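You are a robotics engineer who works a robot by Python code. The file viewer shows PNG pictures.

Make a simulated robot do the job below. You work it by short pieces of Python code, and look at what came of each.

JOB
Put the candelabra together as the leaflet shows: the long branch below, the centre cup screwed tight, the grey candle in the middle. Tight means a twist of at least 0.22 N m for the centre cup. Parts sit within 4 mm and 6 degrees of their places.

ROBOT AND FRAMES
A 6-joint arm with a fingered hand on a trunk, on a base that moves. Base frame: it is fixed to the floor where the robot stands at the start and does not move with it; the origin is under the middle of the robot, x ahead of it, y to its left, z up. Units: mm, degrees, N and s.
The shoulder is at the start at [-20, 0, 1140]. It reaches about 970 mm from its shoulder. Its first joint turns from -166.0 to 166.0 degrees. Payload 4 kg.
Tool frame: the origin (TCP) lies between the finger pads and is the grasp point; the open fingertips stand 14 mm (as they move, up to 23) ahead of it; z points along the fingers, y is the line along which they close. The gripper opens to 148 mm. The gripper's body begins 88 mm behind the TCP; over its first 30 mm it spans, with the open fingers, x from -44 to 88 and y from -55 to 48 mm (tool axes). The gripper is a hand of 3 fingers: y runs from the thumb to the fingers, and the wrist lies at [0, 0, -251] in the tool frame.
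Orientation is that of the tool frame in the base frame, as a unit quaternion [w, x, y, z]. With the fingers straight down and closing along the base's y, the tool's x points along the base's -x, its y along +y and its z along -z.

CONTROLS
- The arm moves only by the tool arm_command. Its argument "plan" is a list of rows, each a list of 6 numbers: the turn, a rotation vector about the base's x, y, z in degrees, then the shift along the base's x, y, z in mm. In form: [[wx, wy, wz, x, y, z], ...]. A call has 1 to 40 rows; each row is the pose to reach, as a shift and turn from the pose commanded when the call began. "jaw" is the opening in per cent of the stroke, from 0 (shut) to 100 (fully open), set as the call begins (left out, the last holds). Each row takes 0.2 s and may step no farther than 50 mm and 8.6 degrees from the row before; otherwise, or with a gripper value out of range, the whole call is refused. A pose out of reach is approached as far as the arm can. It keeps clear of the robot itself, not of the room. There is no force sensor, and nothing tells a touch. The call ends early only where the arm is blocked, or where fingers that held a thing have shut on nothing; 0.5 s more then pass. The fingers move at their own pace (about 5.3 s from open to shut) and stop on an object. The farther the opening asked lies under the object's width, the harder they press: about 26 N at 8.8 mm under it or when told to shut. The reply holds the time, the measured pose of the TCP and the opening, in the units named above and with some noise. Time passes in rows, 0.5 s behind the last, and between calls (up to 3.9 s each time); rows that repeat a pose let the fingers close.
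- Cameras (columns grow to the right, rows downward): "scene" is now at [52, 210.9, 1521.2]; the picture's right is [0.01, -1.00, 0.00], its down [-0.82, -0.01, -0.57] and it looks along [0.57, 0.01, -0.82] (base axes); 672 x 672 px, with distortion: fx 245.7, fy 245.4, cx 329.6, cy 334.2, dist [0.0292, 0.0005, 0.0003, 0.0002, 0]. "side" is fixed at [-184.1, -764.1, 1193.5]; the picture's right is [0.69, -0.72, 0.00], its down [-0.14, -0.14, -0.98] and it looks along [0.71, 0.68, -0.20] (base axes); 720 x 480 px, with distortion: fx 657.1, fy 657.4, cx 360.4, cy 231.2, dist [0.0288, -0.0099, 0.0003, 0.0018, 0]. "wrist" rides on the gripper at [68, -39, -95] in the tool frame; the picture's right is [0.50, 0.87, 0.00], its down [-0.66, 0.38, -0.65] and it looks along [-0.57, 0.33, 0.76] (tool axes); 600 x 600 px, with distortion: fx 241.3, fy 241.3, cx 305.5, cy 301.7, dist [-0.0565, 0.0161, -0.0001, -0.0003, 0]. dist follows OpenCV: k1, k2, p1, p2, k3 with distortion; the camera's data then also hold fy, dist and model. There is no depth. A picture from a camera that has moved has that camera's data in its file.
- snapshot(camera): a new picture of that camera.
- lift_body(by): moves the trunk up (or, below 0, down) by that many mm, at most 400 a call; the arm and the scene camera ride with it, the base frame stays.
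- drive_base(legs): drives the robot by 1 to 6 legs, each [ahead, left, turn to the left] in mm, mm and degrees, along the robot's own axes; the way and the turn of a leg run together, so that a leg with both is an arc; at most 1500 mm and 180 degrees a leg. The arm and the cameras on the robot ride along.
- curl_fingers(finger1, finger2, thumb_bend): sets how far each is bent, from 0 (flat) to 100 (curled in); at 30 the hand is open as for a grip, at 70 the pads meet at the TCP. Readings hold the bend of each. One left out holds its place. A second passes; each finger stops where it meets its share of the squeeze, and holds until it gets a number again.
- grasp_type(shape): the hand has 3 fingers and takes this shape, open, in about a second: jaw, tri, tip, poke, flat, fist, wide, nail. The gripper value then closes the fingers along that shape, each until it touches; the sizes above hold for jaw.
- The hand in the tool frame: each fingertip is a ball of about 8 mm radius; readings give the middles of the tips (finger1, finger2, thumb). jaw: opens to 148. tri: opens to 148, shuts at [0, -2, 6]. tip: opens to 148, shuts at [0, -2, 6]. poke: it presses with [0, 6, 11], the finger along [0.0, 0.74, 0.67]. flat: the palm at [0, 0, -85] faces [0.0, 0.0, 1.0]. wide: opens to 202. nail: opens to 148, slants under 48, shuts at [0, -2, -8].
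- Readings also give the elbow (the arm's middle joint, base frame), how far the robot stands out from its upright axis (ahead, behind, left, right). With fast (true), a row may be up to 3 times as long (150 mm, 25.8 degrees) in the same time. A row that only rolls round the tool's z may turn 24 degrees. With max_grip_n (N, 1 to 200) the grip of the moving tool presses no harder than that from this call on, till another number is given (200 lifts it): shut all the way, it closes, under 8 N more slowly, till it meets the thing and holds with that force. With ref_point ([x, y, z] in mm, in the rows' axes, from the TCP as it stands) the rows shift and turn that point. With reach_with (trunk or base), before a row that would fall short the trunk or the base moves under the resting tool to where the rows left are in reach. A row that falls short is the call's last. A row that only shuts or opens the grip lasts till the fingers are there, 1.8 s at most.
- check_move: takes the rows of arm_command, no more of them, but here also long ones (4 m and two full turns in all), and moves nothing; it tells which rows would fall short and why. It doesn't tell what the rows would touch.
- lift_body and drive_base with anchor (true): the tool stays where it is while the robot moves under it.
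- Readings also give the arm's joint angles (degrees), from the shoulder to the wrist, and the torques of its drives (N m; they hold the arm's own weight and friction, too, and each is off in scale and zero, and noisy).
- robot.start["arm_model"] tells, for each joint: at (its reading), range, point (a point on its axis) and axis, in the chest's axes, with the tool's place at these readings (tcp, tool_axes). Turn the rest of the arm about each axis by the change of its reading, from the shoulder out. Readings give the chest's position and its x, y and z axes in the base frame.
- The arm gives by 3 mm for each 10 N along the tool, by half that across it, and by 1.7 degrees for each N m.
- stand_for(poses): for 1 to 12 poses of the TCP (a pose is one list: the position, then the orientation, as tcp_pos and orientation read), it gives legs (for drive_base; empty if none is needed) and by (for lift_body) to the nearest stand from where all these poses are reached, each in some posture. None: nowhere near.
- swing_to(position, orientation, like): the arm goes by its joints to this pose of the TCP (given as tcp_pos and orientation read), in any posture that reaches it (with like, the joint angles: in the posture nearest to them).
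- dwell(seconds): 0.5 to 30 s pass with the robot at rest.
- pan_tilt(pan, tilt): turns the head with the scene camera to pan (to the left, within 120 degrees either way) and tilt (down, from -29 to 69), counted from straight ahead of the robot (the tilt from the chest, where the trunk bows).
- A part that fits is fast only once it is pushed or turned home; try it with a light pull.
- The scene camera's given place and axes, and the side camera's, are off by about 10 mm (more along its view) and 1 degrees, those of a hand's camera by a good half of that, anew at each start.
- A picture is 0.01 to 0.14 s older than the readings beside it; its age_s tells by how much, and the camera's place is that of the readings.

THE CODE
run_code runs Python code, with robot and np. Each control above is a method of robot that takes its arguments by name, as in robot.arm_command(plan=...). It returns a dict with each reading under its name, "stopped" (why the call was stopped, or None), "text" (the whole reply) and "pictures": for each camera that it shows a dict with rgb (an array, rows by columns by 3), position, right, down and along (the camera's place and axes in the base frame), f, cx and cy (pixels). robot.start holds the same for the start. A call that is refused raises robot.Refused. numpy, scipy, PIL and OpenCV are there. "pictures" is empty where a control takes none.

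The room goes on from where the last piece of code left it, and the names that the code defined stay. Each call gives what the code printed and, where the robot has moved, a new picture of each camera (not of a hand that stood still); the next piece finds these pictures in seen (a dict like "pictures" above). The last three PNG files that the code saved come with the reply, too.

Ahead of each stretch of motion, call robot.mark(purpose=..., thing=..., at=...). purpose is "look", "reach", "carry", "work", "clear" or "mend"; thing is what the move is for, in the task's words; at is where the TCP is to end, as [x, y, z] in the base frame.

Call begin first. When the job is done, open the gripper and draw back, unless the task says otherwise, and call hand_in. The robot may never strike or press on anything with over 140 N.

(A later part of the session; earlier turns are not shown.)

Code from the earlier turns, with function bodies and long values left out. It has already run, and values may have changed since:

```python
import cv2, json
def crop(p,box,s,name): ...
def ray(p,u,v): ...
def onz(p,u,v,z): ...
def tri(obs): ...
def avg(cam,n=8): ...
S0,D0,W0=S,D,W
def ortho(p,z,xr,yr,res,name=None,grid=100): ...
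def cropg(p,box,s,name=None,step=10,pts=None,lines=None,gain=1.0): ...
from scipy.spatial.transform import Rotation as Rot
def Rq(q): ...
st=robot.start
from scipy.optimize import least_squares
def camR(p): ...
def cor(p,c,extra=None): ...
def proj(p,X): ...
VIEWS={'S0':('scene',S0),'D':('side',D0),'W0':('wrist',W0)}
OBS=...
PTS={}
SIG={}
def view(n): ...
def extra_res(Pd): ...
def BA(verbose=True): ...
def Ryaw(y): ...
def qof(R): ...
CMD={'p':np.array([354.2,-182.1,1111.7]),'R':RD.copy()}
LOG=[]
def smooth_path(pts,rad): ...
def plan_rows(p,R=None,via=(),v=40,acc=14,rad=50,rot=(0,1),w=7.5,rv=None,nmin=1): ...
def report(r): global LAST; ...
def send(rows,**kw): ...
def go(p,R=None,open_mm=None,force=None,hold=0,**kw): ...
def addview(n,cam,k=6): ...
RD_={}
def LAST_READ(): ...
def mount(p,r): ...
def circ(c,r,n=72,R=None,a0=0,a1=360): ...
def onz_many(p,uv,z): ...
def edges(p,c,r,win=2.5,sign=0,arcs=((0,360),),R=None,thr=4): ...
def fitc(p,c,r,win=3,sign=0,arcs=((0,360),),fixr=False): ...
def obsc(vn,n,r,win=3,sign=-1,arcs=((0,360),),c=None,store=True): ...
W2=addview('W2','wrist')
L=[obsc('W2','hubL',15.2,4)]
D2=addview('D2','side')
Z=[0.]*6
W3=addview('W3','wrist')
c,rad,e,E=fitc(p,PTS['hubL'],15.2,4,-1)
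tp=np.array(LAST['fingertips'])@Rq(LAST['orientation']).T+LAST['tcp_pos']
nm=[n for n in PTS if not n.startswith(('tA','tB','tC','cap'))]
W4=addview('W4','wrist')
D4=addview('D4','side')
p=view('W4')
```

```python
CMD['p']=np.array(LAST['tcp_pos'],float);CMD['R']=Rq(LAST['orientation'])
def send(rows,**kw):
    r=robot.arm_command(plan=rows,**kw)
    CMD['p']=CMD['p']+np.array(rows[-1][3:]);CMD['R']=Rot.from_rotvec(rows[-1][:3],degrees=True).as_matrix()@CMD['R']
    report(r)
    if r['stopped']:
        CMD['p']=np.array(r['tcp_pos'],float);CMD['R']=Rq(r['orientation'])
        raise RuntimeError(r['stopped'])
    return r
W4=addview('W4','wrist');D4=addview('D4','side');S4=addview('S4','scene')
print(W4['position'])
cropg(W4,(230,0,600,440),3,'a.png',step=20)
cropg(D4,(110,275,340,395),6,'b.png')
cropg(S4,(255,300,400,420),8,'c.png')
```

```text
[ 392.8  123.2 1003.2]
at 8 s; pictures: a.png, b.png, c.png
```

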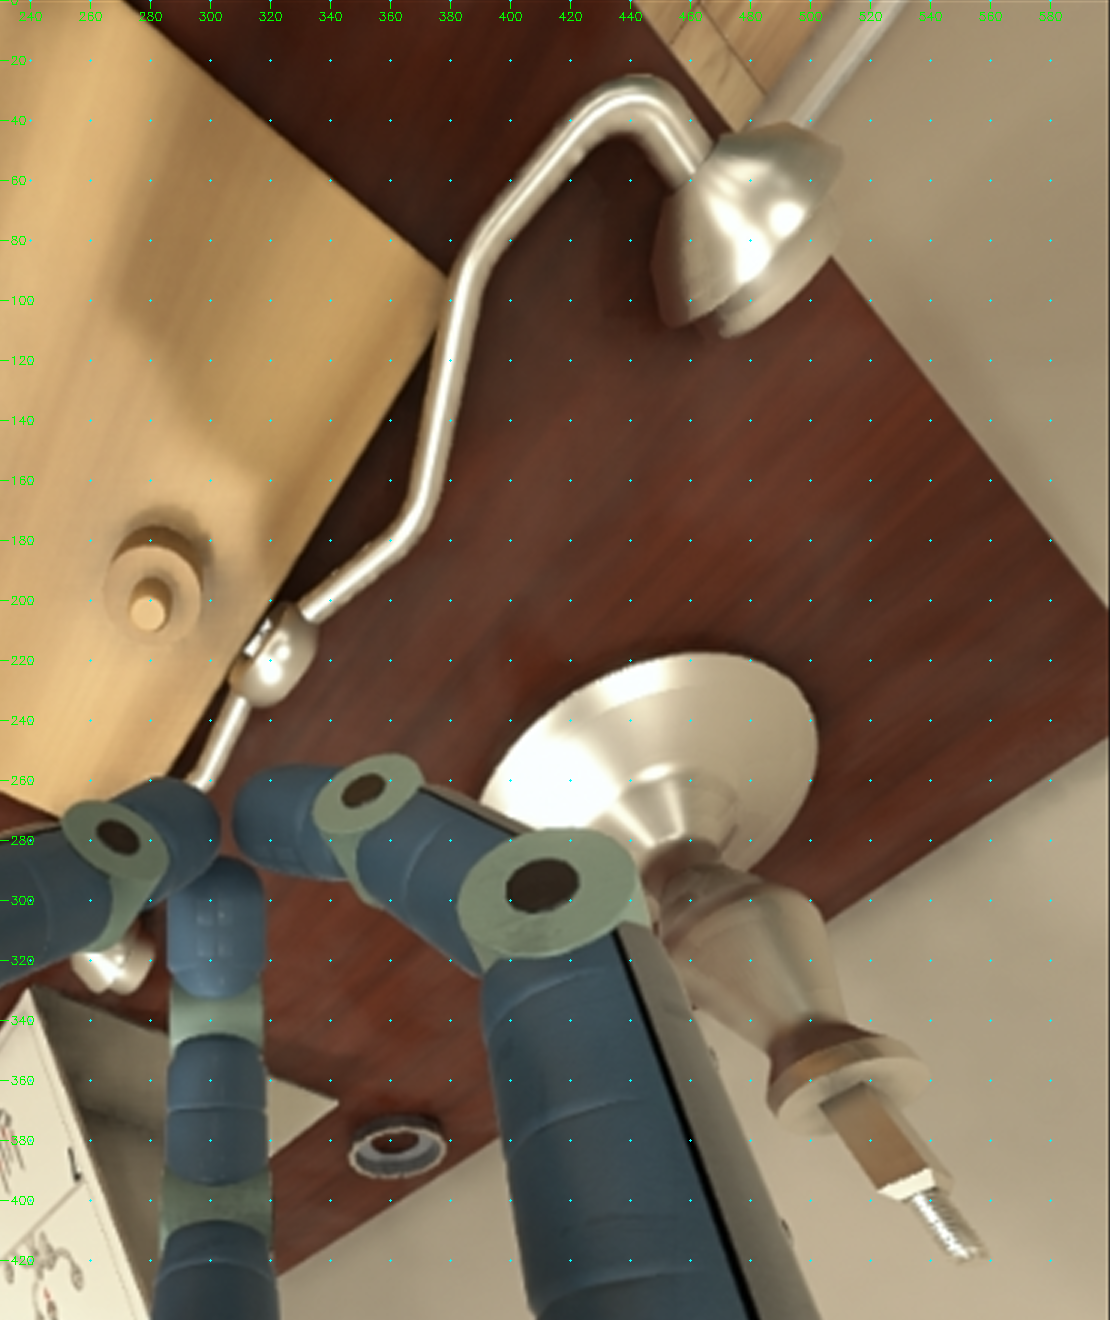

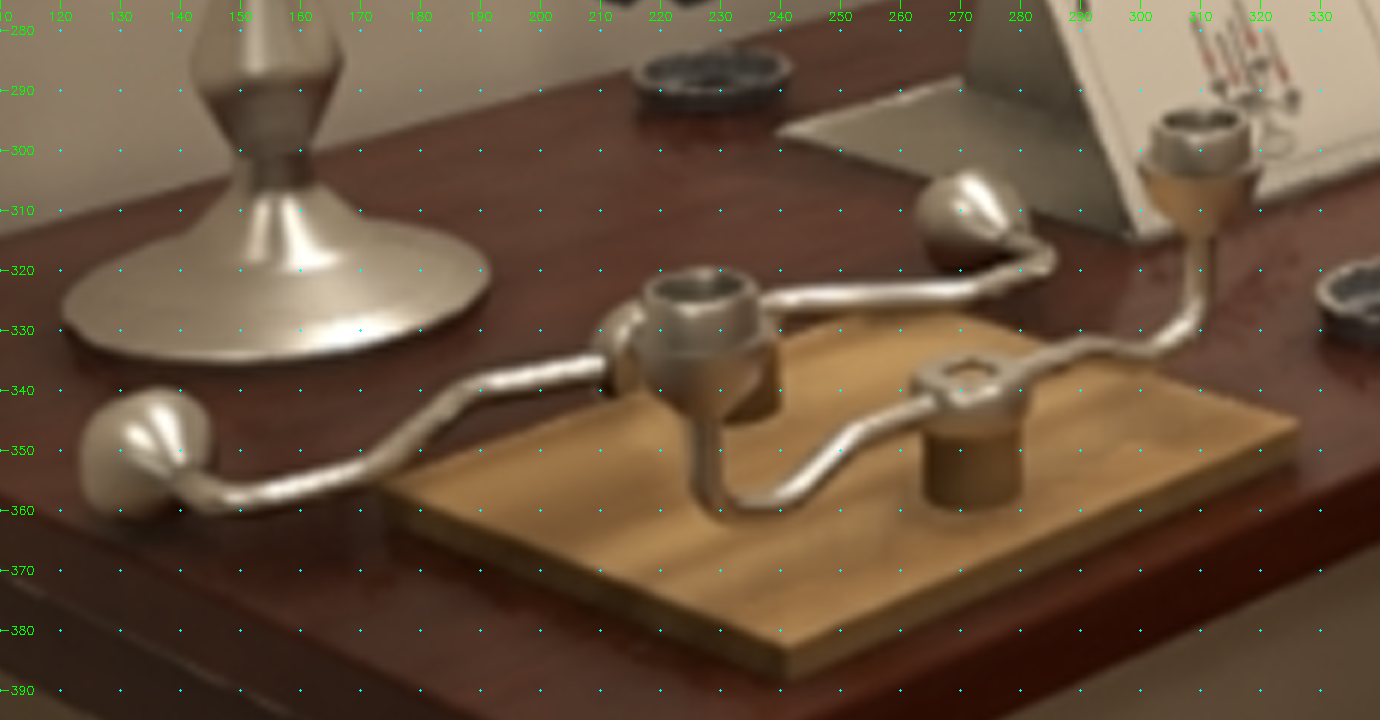

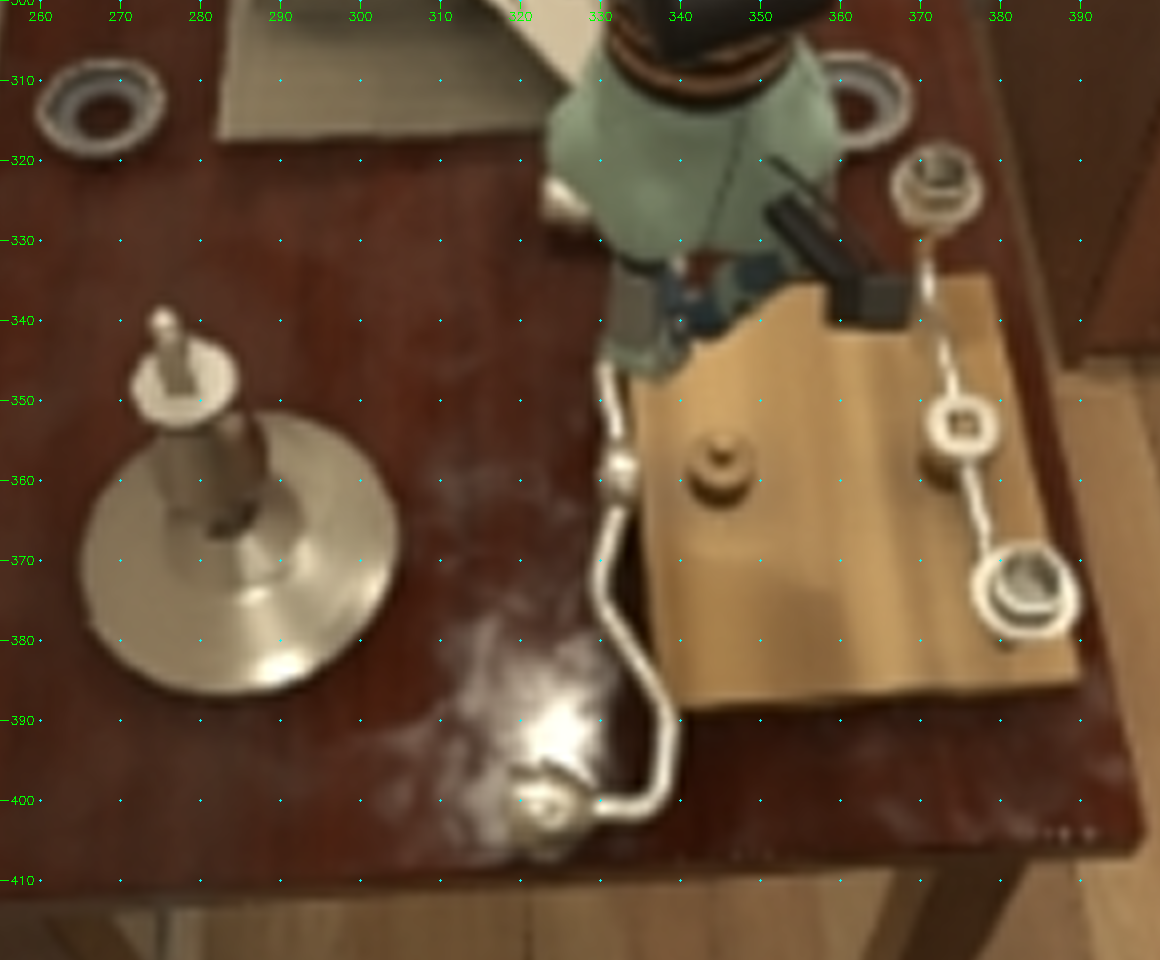

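```python
L=[obsc('W2','hubS',15.2,4),obsc('W2','cLf',13.8,1.5),obsc('W4','hubS',15.2,3),obsc('W4','cSf',13.8,2.5),obsc('W4','r3',30.3,1.5)]
cropg(W2,(10,110,180,250),7,'a.png',gain=1.2)
cropg(W2,(260,225,350,325),11,'b.png',gain=1.2)
cropg(W4,(255,170,355,260),11,'c.png',gain=1.2)
```

```text
W2 hubS [469.68  47.93 807.01] r 15.09 err 0.04 n 88
W2 cLf [603.24 159.16 839.75] r 13.43 err 0.21 n 52
W4 hubS [468.84  47.45 807.01] r 15.16 err 0.05 n 89
W4 cSf [564.04  55.42 857.53] r 14.01 err 0.09 n 91
W4 r3 [667.93 446.97 771.65] r 30.71 err 0.52 n 91
at 8 s; pictures: a.png, b.png, c.png
```

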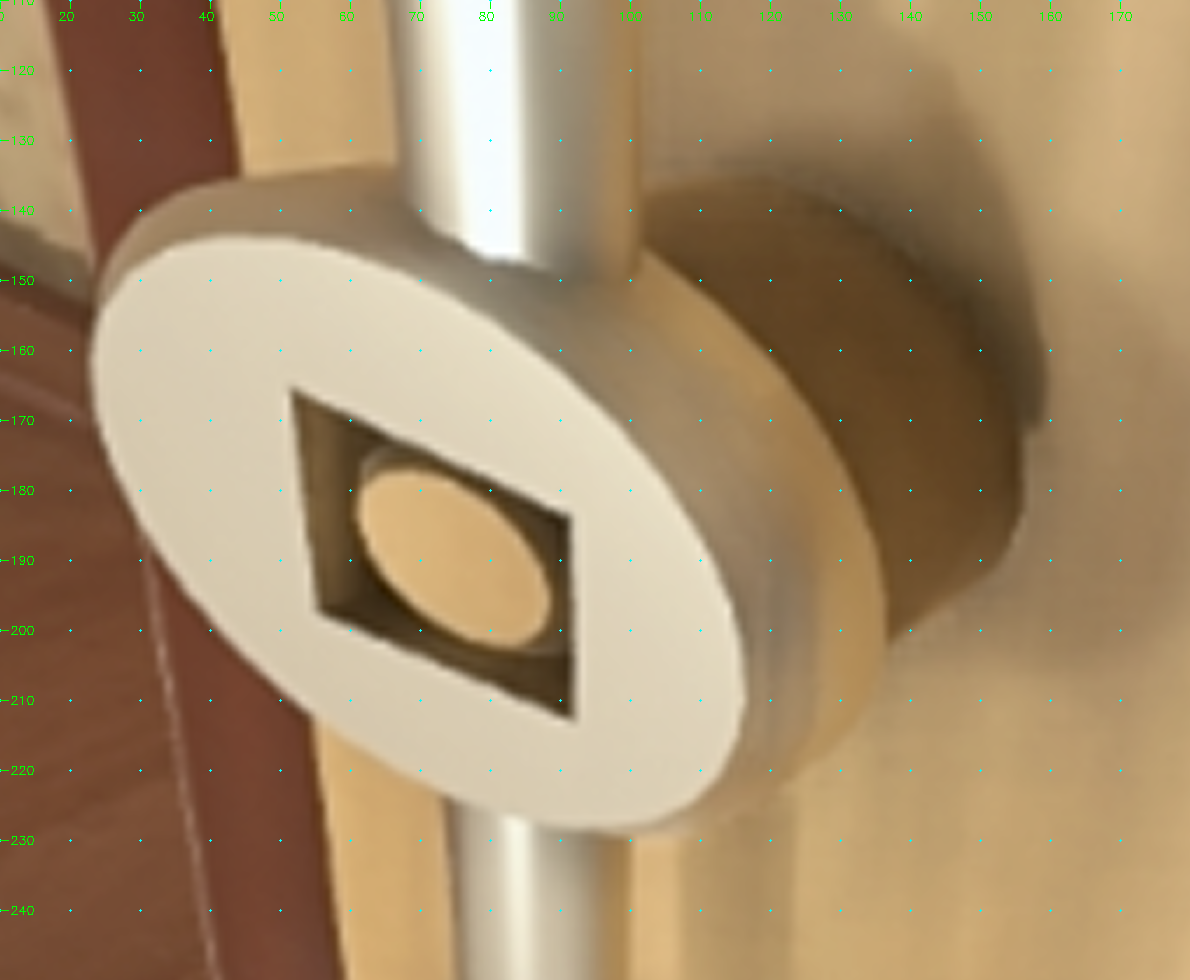

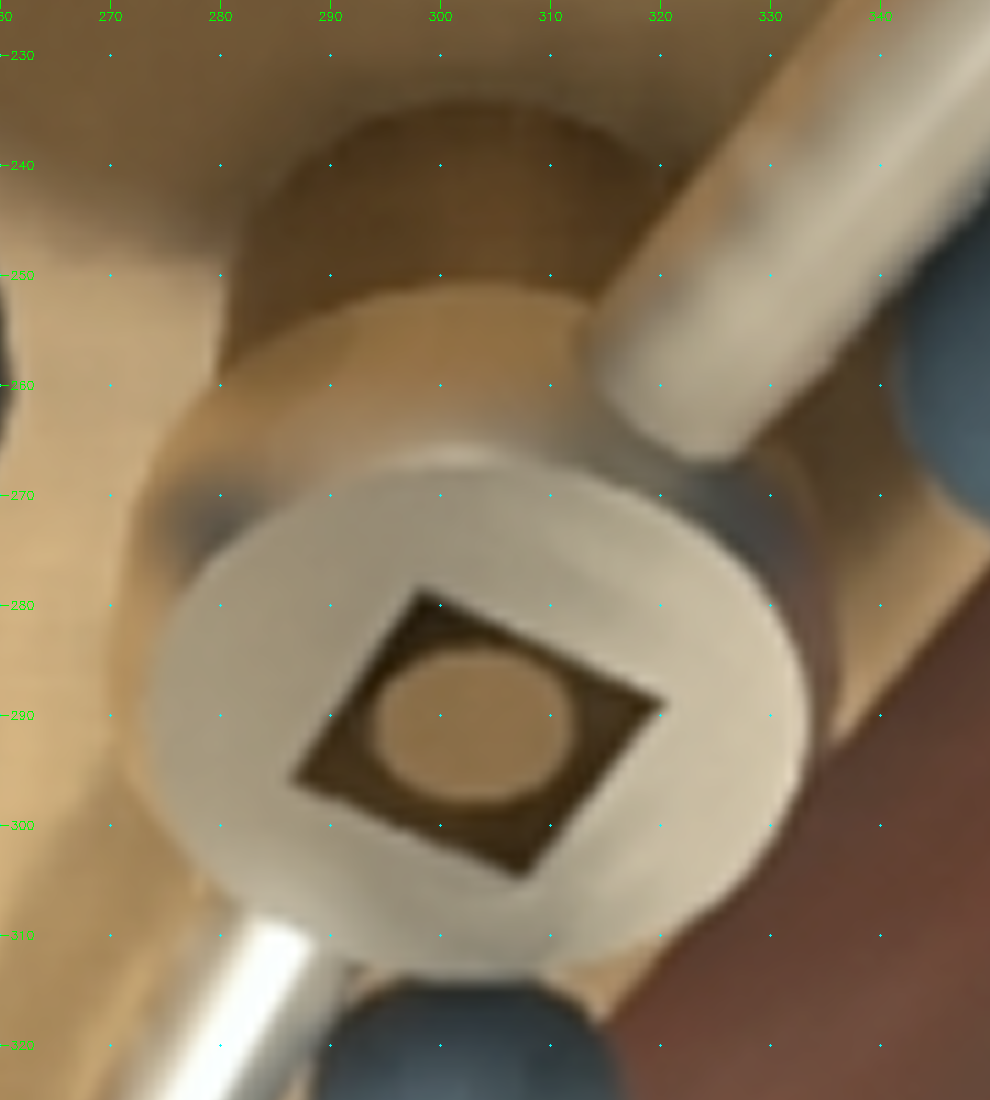

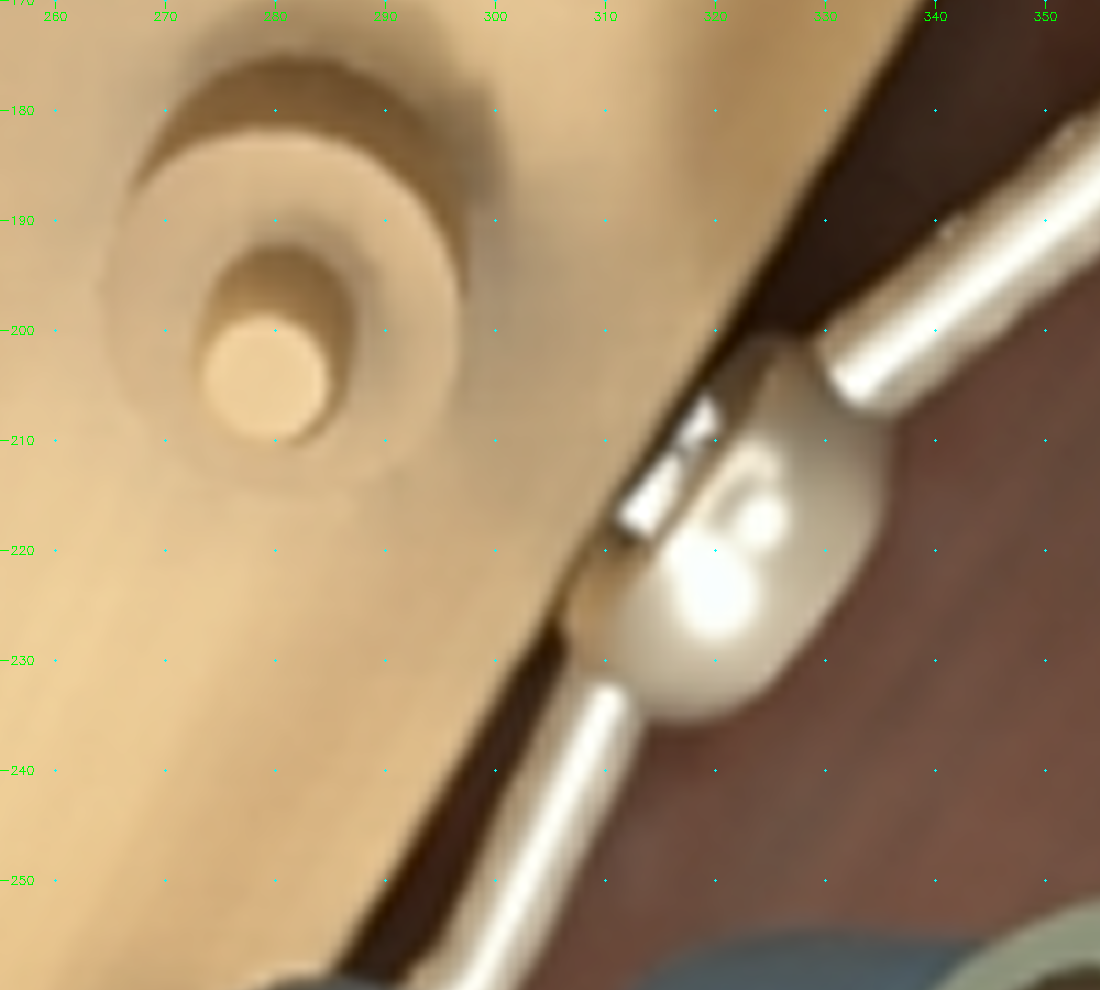

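```python
def corner(p,uv,w=3):
    g=cv2.cvtColor(p['rgb'],cv2.COLOR_RGB2GRAY).astype(np.float32)
    c=cv2.cornerSubPix(g,np.float32([[uv]]),(w,w),(-1,-1),(3,50,1e-3))[0,0];return tuple(map(float,c))
for vn,ns in (('W2',['bNL','bFR','bFL','lfoot']),('W4',['bFR','lfoot']),('W1',['bNL','bFR','bFL','lfoot'])):
    for n in ns:
        u=proj(view(vn),PTS[n])[0];c=corner(VIEWS[vn][1],u,4);print(vn,n,u,np.array(c),OBS[n].get(vn))
        if vn!='W1':OBS[n][vn]=c
OBS['pin']['W4']=(553,417)
for v in VIEWS:
    if v[0]=='W':SIG[v]=[.12,.12,.12,.5,.5,.5]
BA(['hubL','hubS','pin','bNL','bFL','bFR','cLn','cLf','cSn','cSf','r3'])
p=view('W4')
print(fitc(p,[460.7,147.9,793],14,2.5,-1,((150,330),)) [:3]); print(fitc(p,[460.7,147.9,807],4.6,2,-1)[:3])
cropg(W4,(470,320,580,435),9,'a.png',pts=proj(p,PTS['pin']))
p=view('W2');c=PTS['hubL']
print([onz(p,*uv,c[2])-c for uv in ((298.2,278.2),(320.8,288.8),(307.8,305.2),(286,296))])
c=PTS['hubS'];q=np.array([onz(p,*uv,c[2])-c for uv in ((51.3,164.8),(91.7,183.7),(92.4,213.2),(55.2,197.3))]);print(q,np.linalg.norm(q-np.roll(q,1,0),axis=1))
cropg(W2,(10,110,180,250),7,'b.png',lines=[proj(p,circ(c-[0,0,dz],r_)) for dz,r_ in ((0,15.1),(4,17),(10,17),(14,15.1))])
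c=PTS['hubL']
cropg(W2,(260,225,350,325),11,'c.png',lines=[proj(p,circ(c-[0,0,dz],r_)) for dz,r_ in ((0,15.1),(4,17),(10,17),(14,15.1))])
```

```text
W2 bNL [482.64 118.46] [480.43 119.01] None
W2 bFR [ 62.65 281.36] [ 63.39 281.1 ] None
W2 bFL [282.27 357.04] [281.54 356.33] None
W2 lfoot [364.56 429.11] [363.36 429.45] None
W4 bFR [117.26 214.45] [116.64 213.53] None
W4 lfoot [343.48 367.04] [343.28 367.39] None
W1 bNL [402.02 137.6 ] [401.95 137.5 ] (402.3, 137.5)
W1 bFR [172.78 229.45] [172.9  229.17] (172.8, 229.6)
W1 bFL [299.7  286.16] [299.42 285.61] (299.8, 286)
W1 lfoot [357.82 361.99] [357.72 361.8 ] (358, 362)
cost 29.21762490829384 169
scene [-0.05 -0.27 -0.06 19.66  5.29  5.89] +- [0.16 0.21 0.16 2.79 2.07 1.31]
side [ -0.09   0.84  -0.32  -1.55  -3.17 -10.46] +- [0.08 0.09 0.11 1.41 1.43 2.03]
wrist [-0.47 -0.13  0.29  2.02  1.15 -0.1 ] +- [0.12 0.12 0.13 0.48 0.68 0.77]
S0 [ 0.    0.    0.   -0.01 -0.04 -0.01]
W0 [ 0.03 -0.05  0.    0.06  0.06  0.1 ]
W1 [-0.02 -0.01 -0.05 -0.21 -0.25 -0.05]
W2 [-0.   -0.01  0.03 -0.44 -0.06  0.32]
W3 [-0. -0. -0.  0. -0. -0.]
W4 [ 0.01  0.03 -0.01  0.64  0.28 -0.36]
S4 [-0.  0.  0. -0. -0. -0.]
bNL [358.45 173.07 771.47] +- [0.8 1.  0.9] S0(-0.1,0.2) D(-0.2,0.4) W0(0.1,-0.1) W1(-0.5,0.0) W2(0.1,0.1)
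bFR [570.82  22.21 771.31] +- [1.  0.9 0.8] S0(-0.4,0.1) D(0.0,0.2) W0(-0.1,0.2) W1(0.2,-0.2) W2(-0.3,-0.1) W4(0.2,0.3)
bFL [557.06 190.63 771.3 ] +- [1.2 1.1 0.9] S0(0.1,0.4) D(-0.1,0.2) W1(-0.2,-0.1) W2(0.1,0.2)
hubS [469.13  48.16 807.63] +- [0.8 0.8 0.8] S0(0.1,-0.1) D(0.3,-0.7) W0(-0.1,-0.0) W1(-0.0,-0.1) W2(0.1,-0.1) W4(0.0,0.0)
hubL [460.58 147.88 807.67] +- [0.9 0.9 1. ] S0(-0.2,0.1) W0(0.0,0.2) W1(0.3,0.1) W2(-0.2,-0.1)
cSn [374.58  40.23 857.74] +- [0.7 0.7 0.8] S0(-0.2,-0.3) D(-0.0,0.3) W0(0.1,0.3) W1(-0.0,-0.1)
cSf [563.93  56.13 857.74] +- [1.  0.8 0.8] S0(0.2,0.1) D(0.3,-0.1) W0(0.2,0.2) W4(0.1,-0.1)
cLn [316.06 135.37 839.63] +- [0.8 0.8 0.8] S0(-0.0,0.0) D(0.0,0.0) W1(-0.0,0.0)
cLf [604.83 160.03 839.61] +- [1.3 1.  0.8] S0(0.2,0.2) D(0.4,0.1) W0(0.2,0.0) W1(0.0,-0.1) W2(0.1,0.1)
r3 [666.66 445.47 771.82] +- [1.9 2.3 1.3] S0(-0.0,-0.2) D(-0.1,-0.0) W0(-0.0,0.2) W1(0.1,0.1) W4(-0.1,-0.4)
pin [428.73 350.11 940.49] +- [1.  1.8 0.9] S0(0.1,0.5) D(-0.1,0.2) W1(0.2,-0.0) W4(-0.2,0.2)
(array([460.16, 147.79, 793.  ]), np.float64(13.458167414180425), np.float64(0.08940429404200678))
(array([460.4 , 147.65, 807.  ]), np.float64(4.450942495823116), np.float64(0.07504909967287343))
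[array([-5.88, -6.73,  0.  ]), array([-6.9 ,  5.99,  0.  ]), array([5.66, 7.  , 0.  ]), array([ 6.82, -5.68,  0.  ])]
[[-5.87 -6.86  0.  ]
 [-6.83  5.74  0.  ]
 [ 5.74  6.97  0.  ]
 [ 6.83 -5.78  0.  ]] [12.75 12.64 12.63 12.79]
at 8 s; pictures: a.png, b.png, c.png
```

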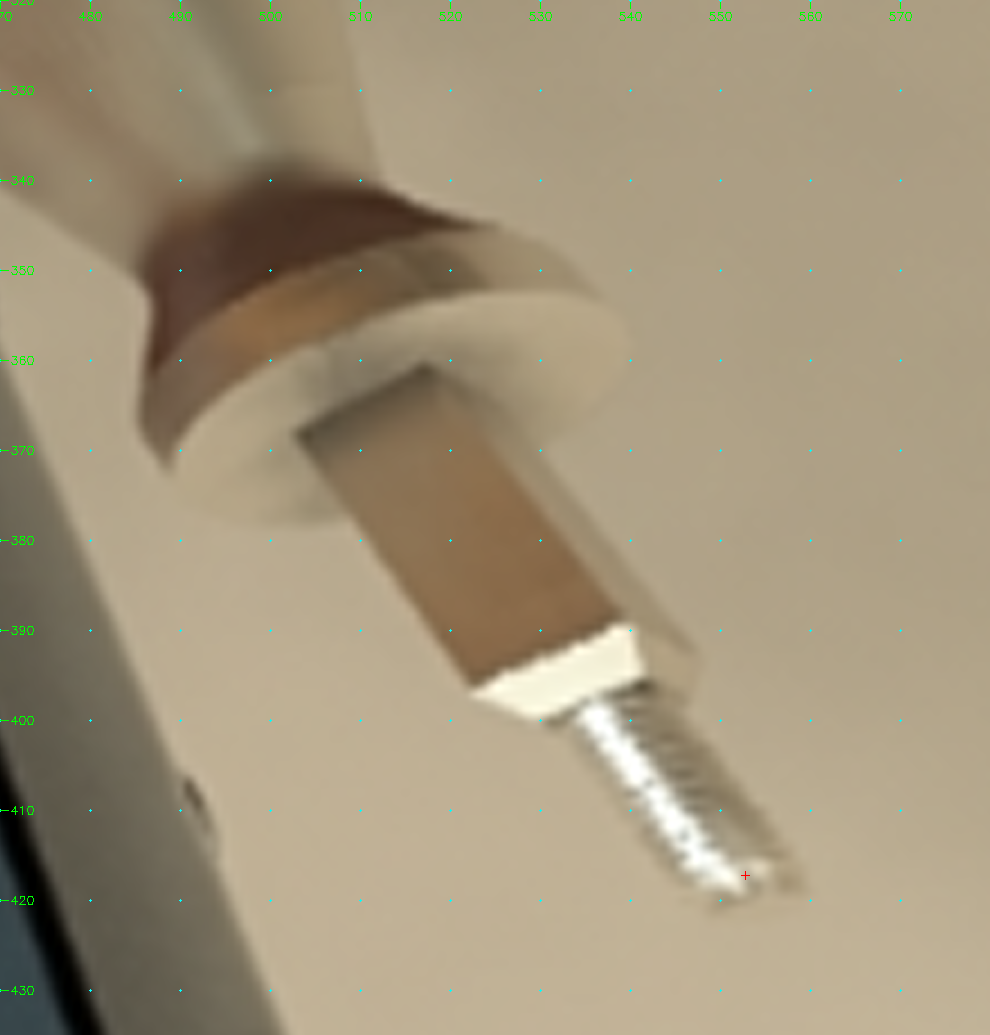

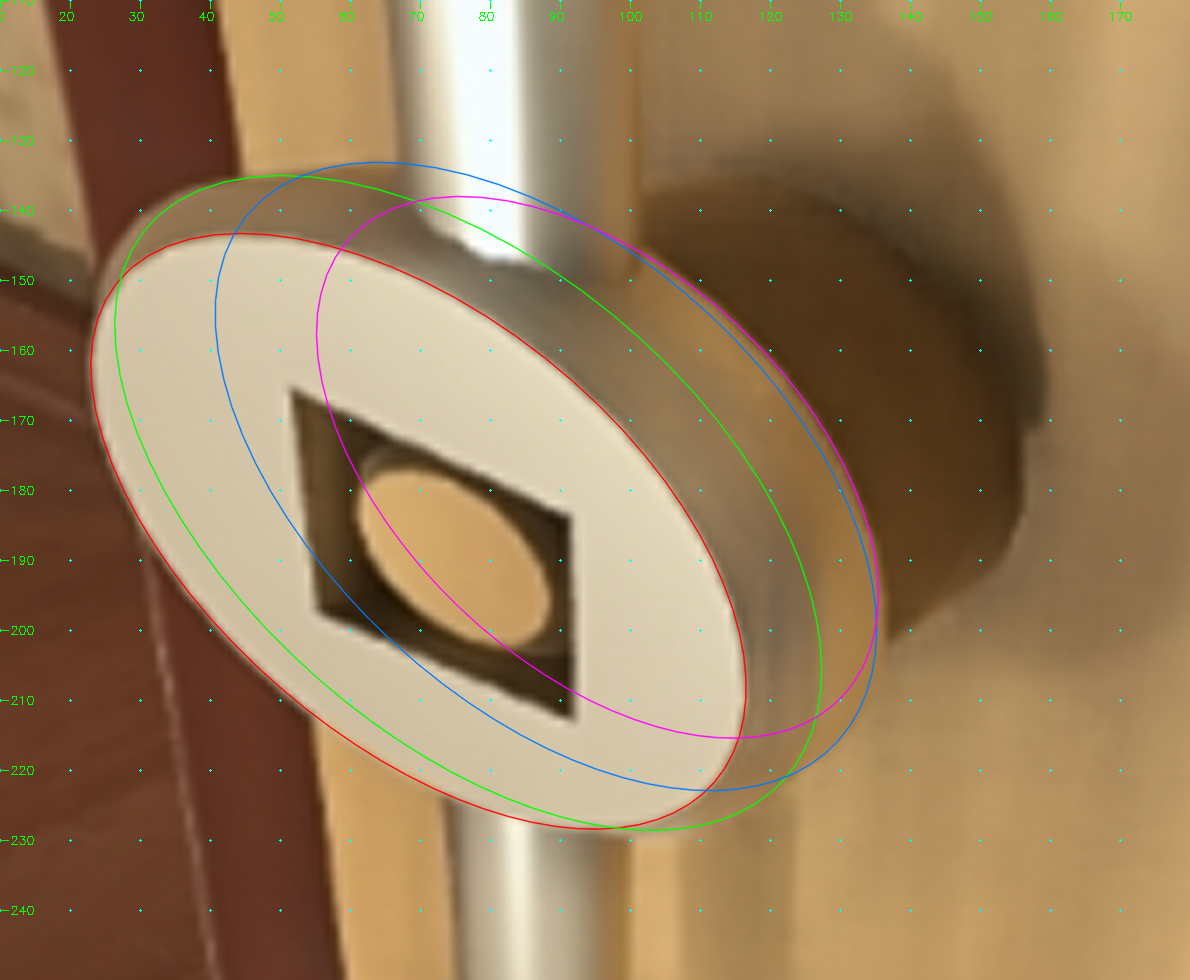

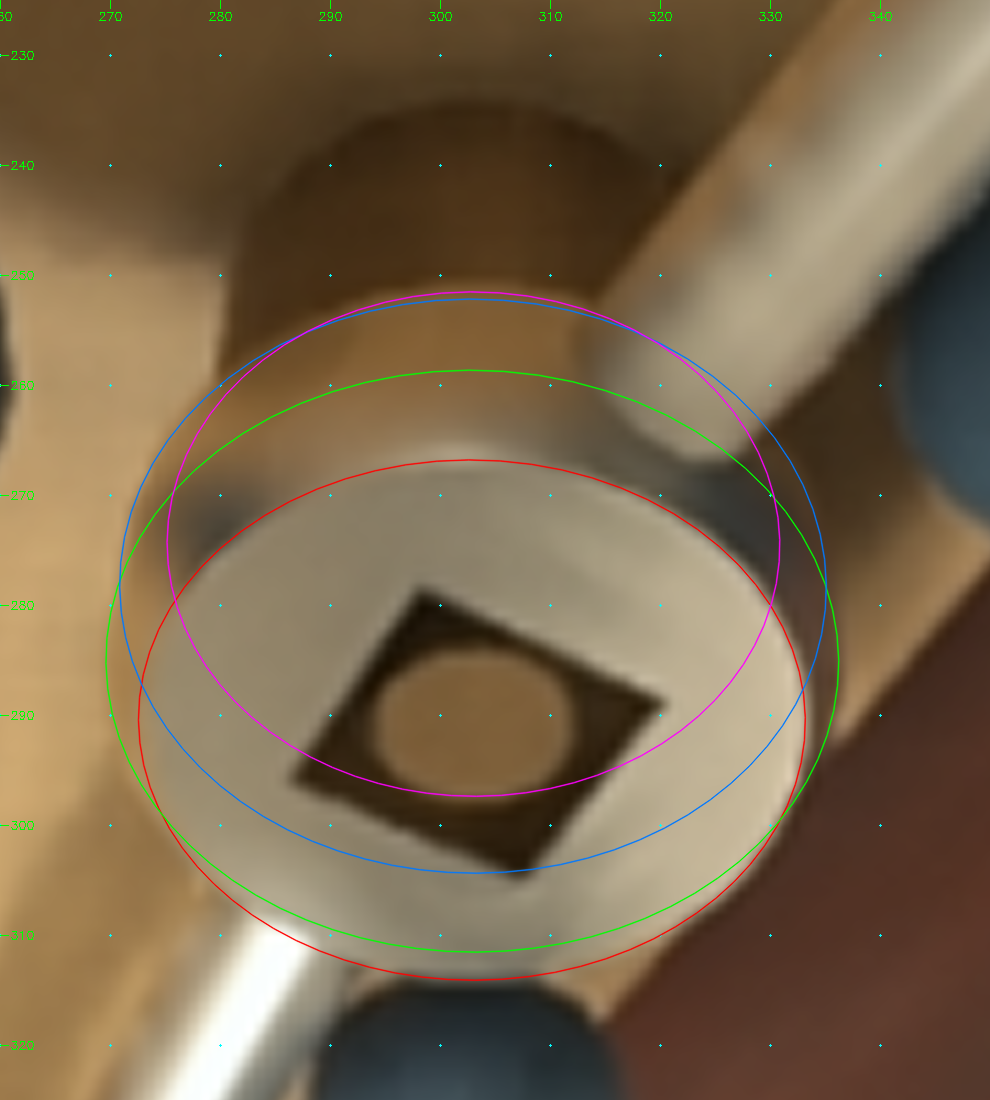

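```python
def onplane(p,u,v,X0,n):
    o,d=ray(p,u,v);return o+d*((np.array(X0)-o)@n)/(d@n)
ex=PTS['cLf']-PTS['cLn'];ex[2]=0;ex/=np.linalg.norm(ex);ey=np.cross([0,0,1],ex);hc=PTS['hubL']-[0,0,7]
Rb=np.stack([ex,ey,[0,0,1]],1)
for uv in ((240,323.5),(255.5,315.3),(275.5,323),(287.5,317),(289.5,313),(289.3,306),(289,295.3),(208,330.7),(184,356),(165,360.5),(162,357),(161.5,349),(160.7,337)):
    print(uv,(onplane(view('D'),*uv,hc,ey)-hc)@Rb)
print('hub',tri([(view('W4'),321,218.5),(view('S4'),332.6,359.5)]),onz(view('W4'),321,218.5,776.4))
print('hump',tri([(view('W4'),369.5,176),(view('S4'),329.8,373),(view('D4'),189,340.3)]))
print('cupn',tri([(view('W4'),478,76),(view('S4'),322.5,401.3),(view('D4'),134,350.5)]))
print('cupf',tri([(view('W4'),267.5,321),(view('D4'),271.5,311.5)]))
AM=st['arm_model']
def chest(r): return np.array(r['chest position']),np.array(r['chest axes']).T
def fk(q,r=None,all=False):
    cp,cR=chest(LAST if r is None else r)
    R=np.eye(3);t=np.zeros(3);pts=[]
    for i in range(7):
        P_=np.array(AM['point'][i]);pts.append(cp+cR@(R@P_+t))
        Ri=Rot.from_rotvec(np.array(AM['axis'][i])*np.radians(q[i]-AM['at'][i])).as_matrix()
        t=t+R@(P_-Ri@P_);R=R@Ri
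    out=cp+cR@(R@np.array(AM['tcp'])+t),cR@R@np.array(AM['tool_axes']).T
    return (*out,np.array(pts)) if all else out
def ik(p,R,q0=None,r=None):
    q0=np.array(LAST['joint angles'] if q0 is None else q0,float);idx=[0,1,3,4,5,6]
    def f(x):
        q=q0.copy();q[idx]=x;a,b=fk(q,r);return np.r_[a-p,5*Rot.from_matrix(b@R.T).as_rotvec(degrees=True),1e-3*(x-q0[idx])]
    s=least_squares(f,q0[idx]);q=q0.copy();q[idx]=s.x;return q,np.linalg.norm(s.fun[:6])
for c_,R_,r_ in LOG:print(fk(r_['joint angles'],r_)[0],r_['tcp_pos'])
q=ik(np.array([458,195,786]),Ryaw(65))[0];print(q)
for a in range(0,91,15):
    R=Rot.from_rotvec(ex*a,degrees=True).as_matrix()@Ryaw(65);p=np.array([458,195,850])+(np.array([429,344,960])-[458,195,850])*a/90
    q,e=ik(p,R,q);print(a,q,round(e,2))
```

```text
(240, 323.5) [18.81  0.    2.42]
(255.5, 315.3) [56.24  0.    7.94]
(275.5, 323) [106.44   0.   -20.42]
(287.5, 317) [138.78   0.   -17.04]
(289.5, 313) [144.4    0.   -10.41]
(289.3, 306) [144.11   0.     3.8 ]
(289, 295.3) [143.68  -0.    25.4 ]
(208, 330.7) [-52.4    0.     8.98]
(184, 356) [-103.19    0.    -20.46]
(165, 360.5) [-139.76   -0.    -16.52]
(162, 357) [-144.95    0.     -8.93]
(161.5, 349) [-145.11    0.      4.58]
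(160.7, 337) [-145.42   -0.     24.76]
hub (array([457.94, 189.71, 781.37]), [array([-0. , -0.3]), array([-0.1, -0.1])]) [459.63 191.35 776.4 ]
hump (array([405.89, 199.72, 779.81]), [array([-2.8, -0. ]), array([-0.4,  0.6]), array([ 0. , -0.9])])
cupn (array([312.79, 218.74, 780.26]), [array([1.4, 0.4]), array([0.2, 0. ]), array([0.3, 0.2])])
cupf (array([607.1 , 216.13, 780.76]), [array([ 0.9, -0.9]), array([ 0.7, -0.5])])
[450.57 125.76 940.96] [450.6, 124.7, 940.7]
[461.65 148.94 806.31] [459.8, 148.1, 806.4]
[462.21 148.91 806.26] [459.7, 148.0, 805.9]
[457.33 169.18 908.47] [455.3, 168.9, 908.7]
[ -21.8    47.87    0.     99.15   -5.5    26.85 -128.42]
0 [ -22.11   39.98    0.    101.14   -4.66   32.75 -129.1 ] 0.0
15 [ -17.91   37.41    0.    104.18   24.94   31.04 -158.61] 0.0
30 [ -13.96   37.22    0.    106.15   51.47   36.86 -185.07] 0.0
45 [ -10.84   39.3     0.    107.05   69.     47.44 -202.41] 0.0
60 [  -9.08   43.32    0.    106.82   80.3    60.09 -213.21] 0.0
75 [  -9.02   48.83    0.    105.32   88.45   73.52 -220.17] 0.0
90 [ -10.86   55.3     0.    102.38   95.35   87.19 -224.57] 0.0
at 8 s; pictures: none, as the robot has not moved
```

```python
def rvto(R,sign=None):
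    rv=Rot.from_matrix(R@CMD['R'].T).as_rotvec(degrees=True);a=np.linalg.norm(rv)
    if sign is not None and rv[2]*sign<0: rv=rv/a*(a-360)
    return rv
rv=rvto(Ryaw(-180.5),-1);print(rv)
rows=plan_rows([459,185.7,835],rv=rv,w=8.3,rot=(0,1))
print(len(rows));print(robot.check_move(plan=rows)['text'])
robot.mark(purpose='mend',thing='long branch',at=[459,186,786])
r=send(rows,jaw=44/1.48)
W5=addview('W5','wrist');SIG['W5']=SIG['W4']
p=view('W5');cropg(W5,(150,120,450,380),4,'a.png',pts=proj(p,[[459,191,776.4],PTS['hubL']]))
```

```text
[  -0.     -0.   -185.77]
26
every row is in reach
fingertips at the last pose, as now bent (base frame): [[471.0, 179.0, 829.0], [452.0, 180.0, 829.0], [460.0, 192.0, 829.0]]
t 13.9 stop None tcp [458.9 184.2 835.1] err [-0.1 -1.5  0.1] rot err [ 0.    0.11 -0.3 ] grip 44.1
   tips [[26.6, 14.5, 5.8], [-26.0, 15.0, 6.6], [0.1, -29.6, 5.9]] q [-21.   41.7   0.  101.   -4.8  31.2 115.8] tau [ -2.14 -13.61   0.16  -7.27   0.08   0.04  -0.04]
at 14 s; pictures: scene, wrist, side, a.png
```

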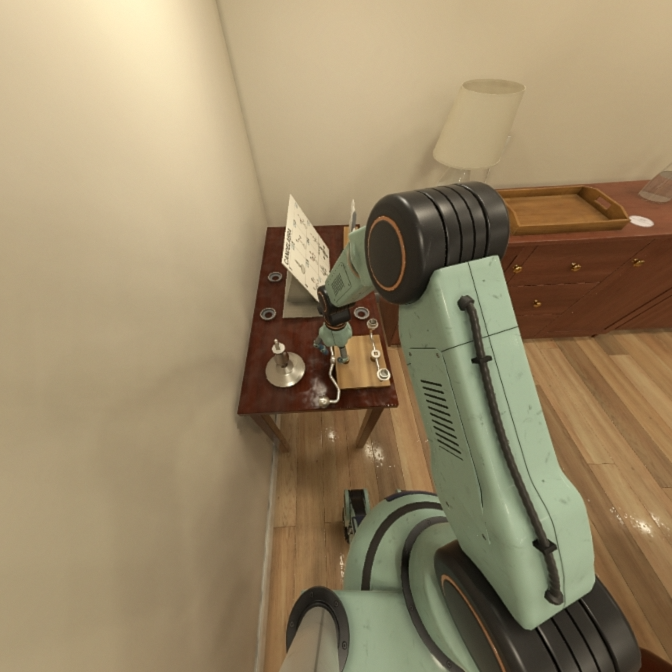

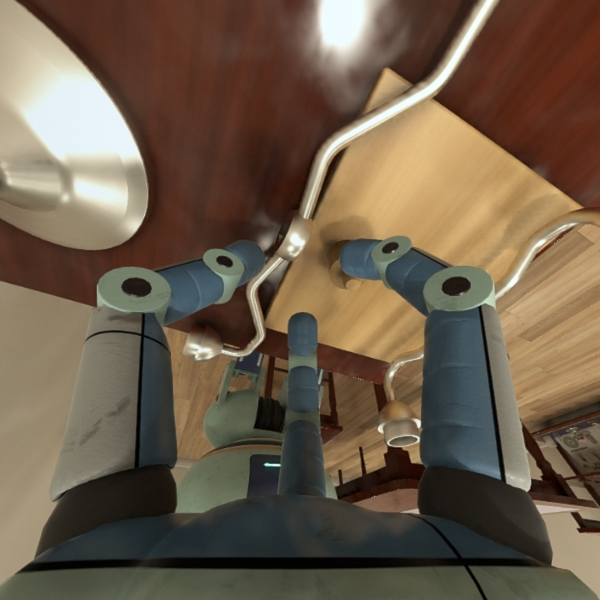

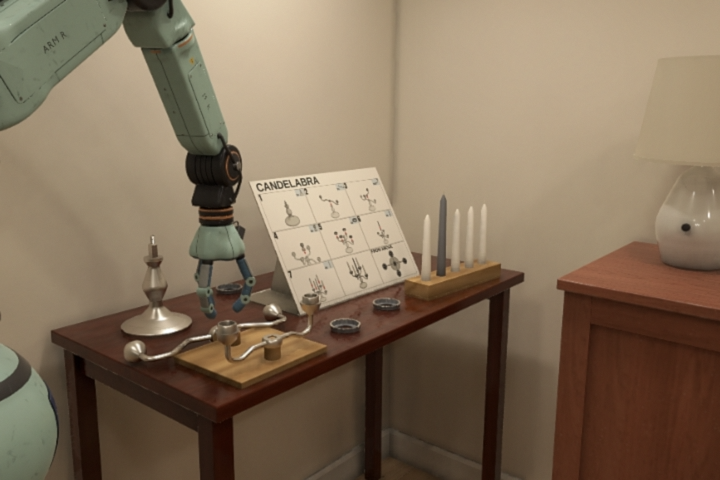

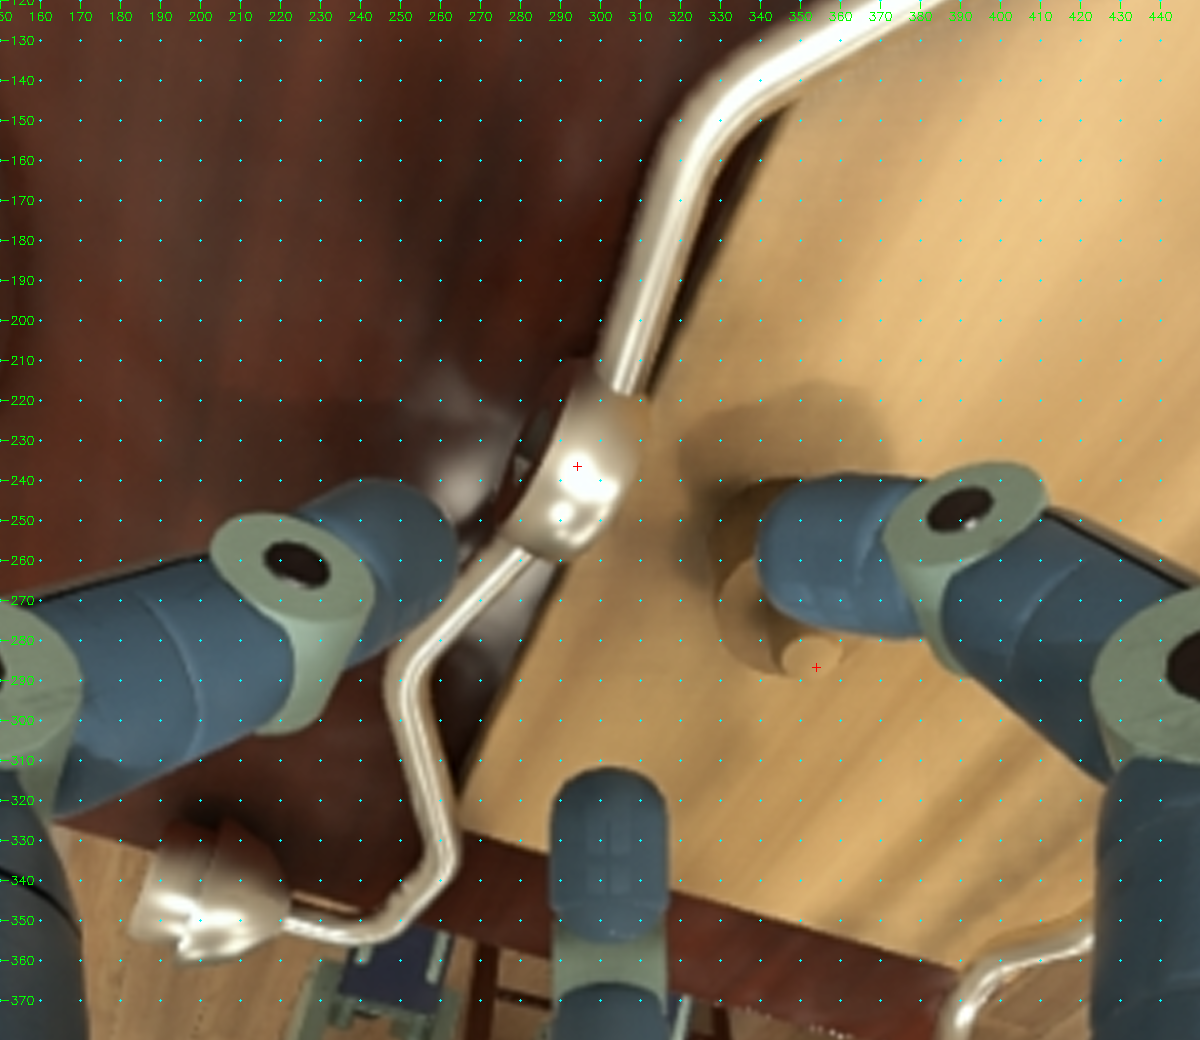

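```python
for n,u in (('bFL',(388,67)),):
    c=corner(W5,u,4);print(n,c,proj(view('W5'),PTS[n]));OBS[n]['W5']=c
OBS['bNL']['W5']=(263.3,326.5)
PTS['peg']=np.array([460.4,147.65,807])
L=[obsc('W5','peg',4.5,2.5,0,c=onz(view('W5'),353,284.3,807)),obsc('W5','cSn',13.8,2,c=onz(view('W5'),402.5,440,857.7))];obsc('W4','peg',4.5,2)
obsc('W2','peg',4.5,2,c=PTS['hubL']-[0,0,.6])
PTS['foot']=np.array([428.7,350.1,765])
BA(['hubL','hubS','pin','bNL','bFL','peg','cSn'])
p=view('W5')
cropg(W5,(0,0,300,300),4,'a.png',lines=[proj(p,circ([*PTS['pin'][:2],z],65)) for z in (759.4,765)],step=20)
cropg(W5,(240,260,460,460),5,'b.png',lines=L,pts=proj(p,[PTS[n] for n in ('bNL','bNR','cSn','peg')]))
p=view('W4')
cropg(W4,(370,200,570,430),5,'c.png',lines=[proj(p,circ([*PTS['pin'][:2],z],r_)) for z,r_ in ((759.4,65),(765,65),(899,17.5))],step=20)
```

```text
bFL (386.5912780761719, 66.89781951904297) [[387.98  69.59]]
W5 peg [461.13 149.42 807.  ] r 4.50 err 0.10 n 74
W5 cSn [373.76  40.29 857.7 ] r 14.46 err 0.45 n 91
W4 peg [460.4  147.65 807.  ] r 4.45 err 0.07 n 91
W2 peg [460.3  147.77 807.07] r 4.49 err 0.06 n 91
cost 30.516913179226123 178
scene [-0.01 -0.32 -0.09 19.98  5.76  5.56] +- [0.15 0.2  0.15 2.78 1.98 1.17]
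side [ -0.08   0.82  -0.35  -1.21  -2.93 -10.55] +- [0.08 0.08 0.1  1.36 1.35 1.98]
wrist [-0.5  -0.13  0.24  2.32  1.22  0.12] +- [0.11 0.1  0.12 0.38 0.54 0.58]
S0 [ 0.    0.    0.   -0.01 -0.04 -0.01]
W0 [ 0.04 -0.04  0.    0.11 -0.15  0.15]
W1 [-0.01 -0.01 -0.04 -0.24 -0.28 -0.01]
W2 [-0.   -0.02  0.04 -0.38 -0.07  0.16]
W3 [-0. -0. -0. -0. -0.  0.]
W4 [ 0.01  0.03 -0.02  0.61  0.4  -0.31]
S4 [-0.  0. -0.  0.  0. -0.]
W5 [ 0.01 -0.   -0.01  0.06 -0.16  0.01]
bNL [358.6  173.27 771.23] +- [0.5 0.5 0.7] S0(-0.1,0.2) D(-0.2,0.4) W0(0.0,-0.2) W1(-0.7,0.0) W2(0.0,0.0) W5(-0.3,0.1)
bFL [557.44 191.35 770.98] +- [0.5 0.5 0.8] S0(0.0,0.3) D(-0.1,0.3) W1(-0.2,0.0) W2(0.2,0.3) W5(0.1,0.0)
hubS [469.37  48.53 807.39] +- [0.5 0.5 0.8] S0(0.1,-0.1) D(0.3,-0.6) W0(-0.1,-0.1) W1(0.0,-0.1) W2(0.1,-0.1) W4(-0.0,-0.0)
hubL [460.71 148.3  807.42] +- [0.6 0.5 0.9] S0(-0.2,0.1) W0(0.1,0.1) W1(0.3,0.1) W2(-0.2,-0.1)
cSn [374.7   40.58 857.83] +- [0.5 0.5 0.7] S0(-0.2,-0.3) D(-0.1,0.1) W0(0.2,0.4) W1(-0.0,-0.1) W5(0.1,-0.2)
pin [428.58 350.43 940.46] +- [0.7 1.6 0.9] S0(0.1,0.5) D(-0.1,0.2) W1(0.2,0.0) W4(-0.2,0.2)
peg [460.76 148.41 806.23] +- [0.4 0.4 0.7] W2(0.0,-0.1) W4(0.2,0.1) W5(0.2,0.0)
at 14 s; pictures: a.png, b.png, c.png
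```

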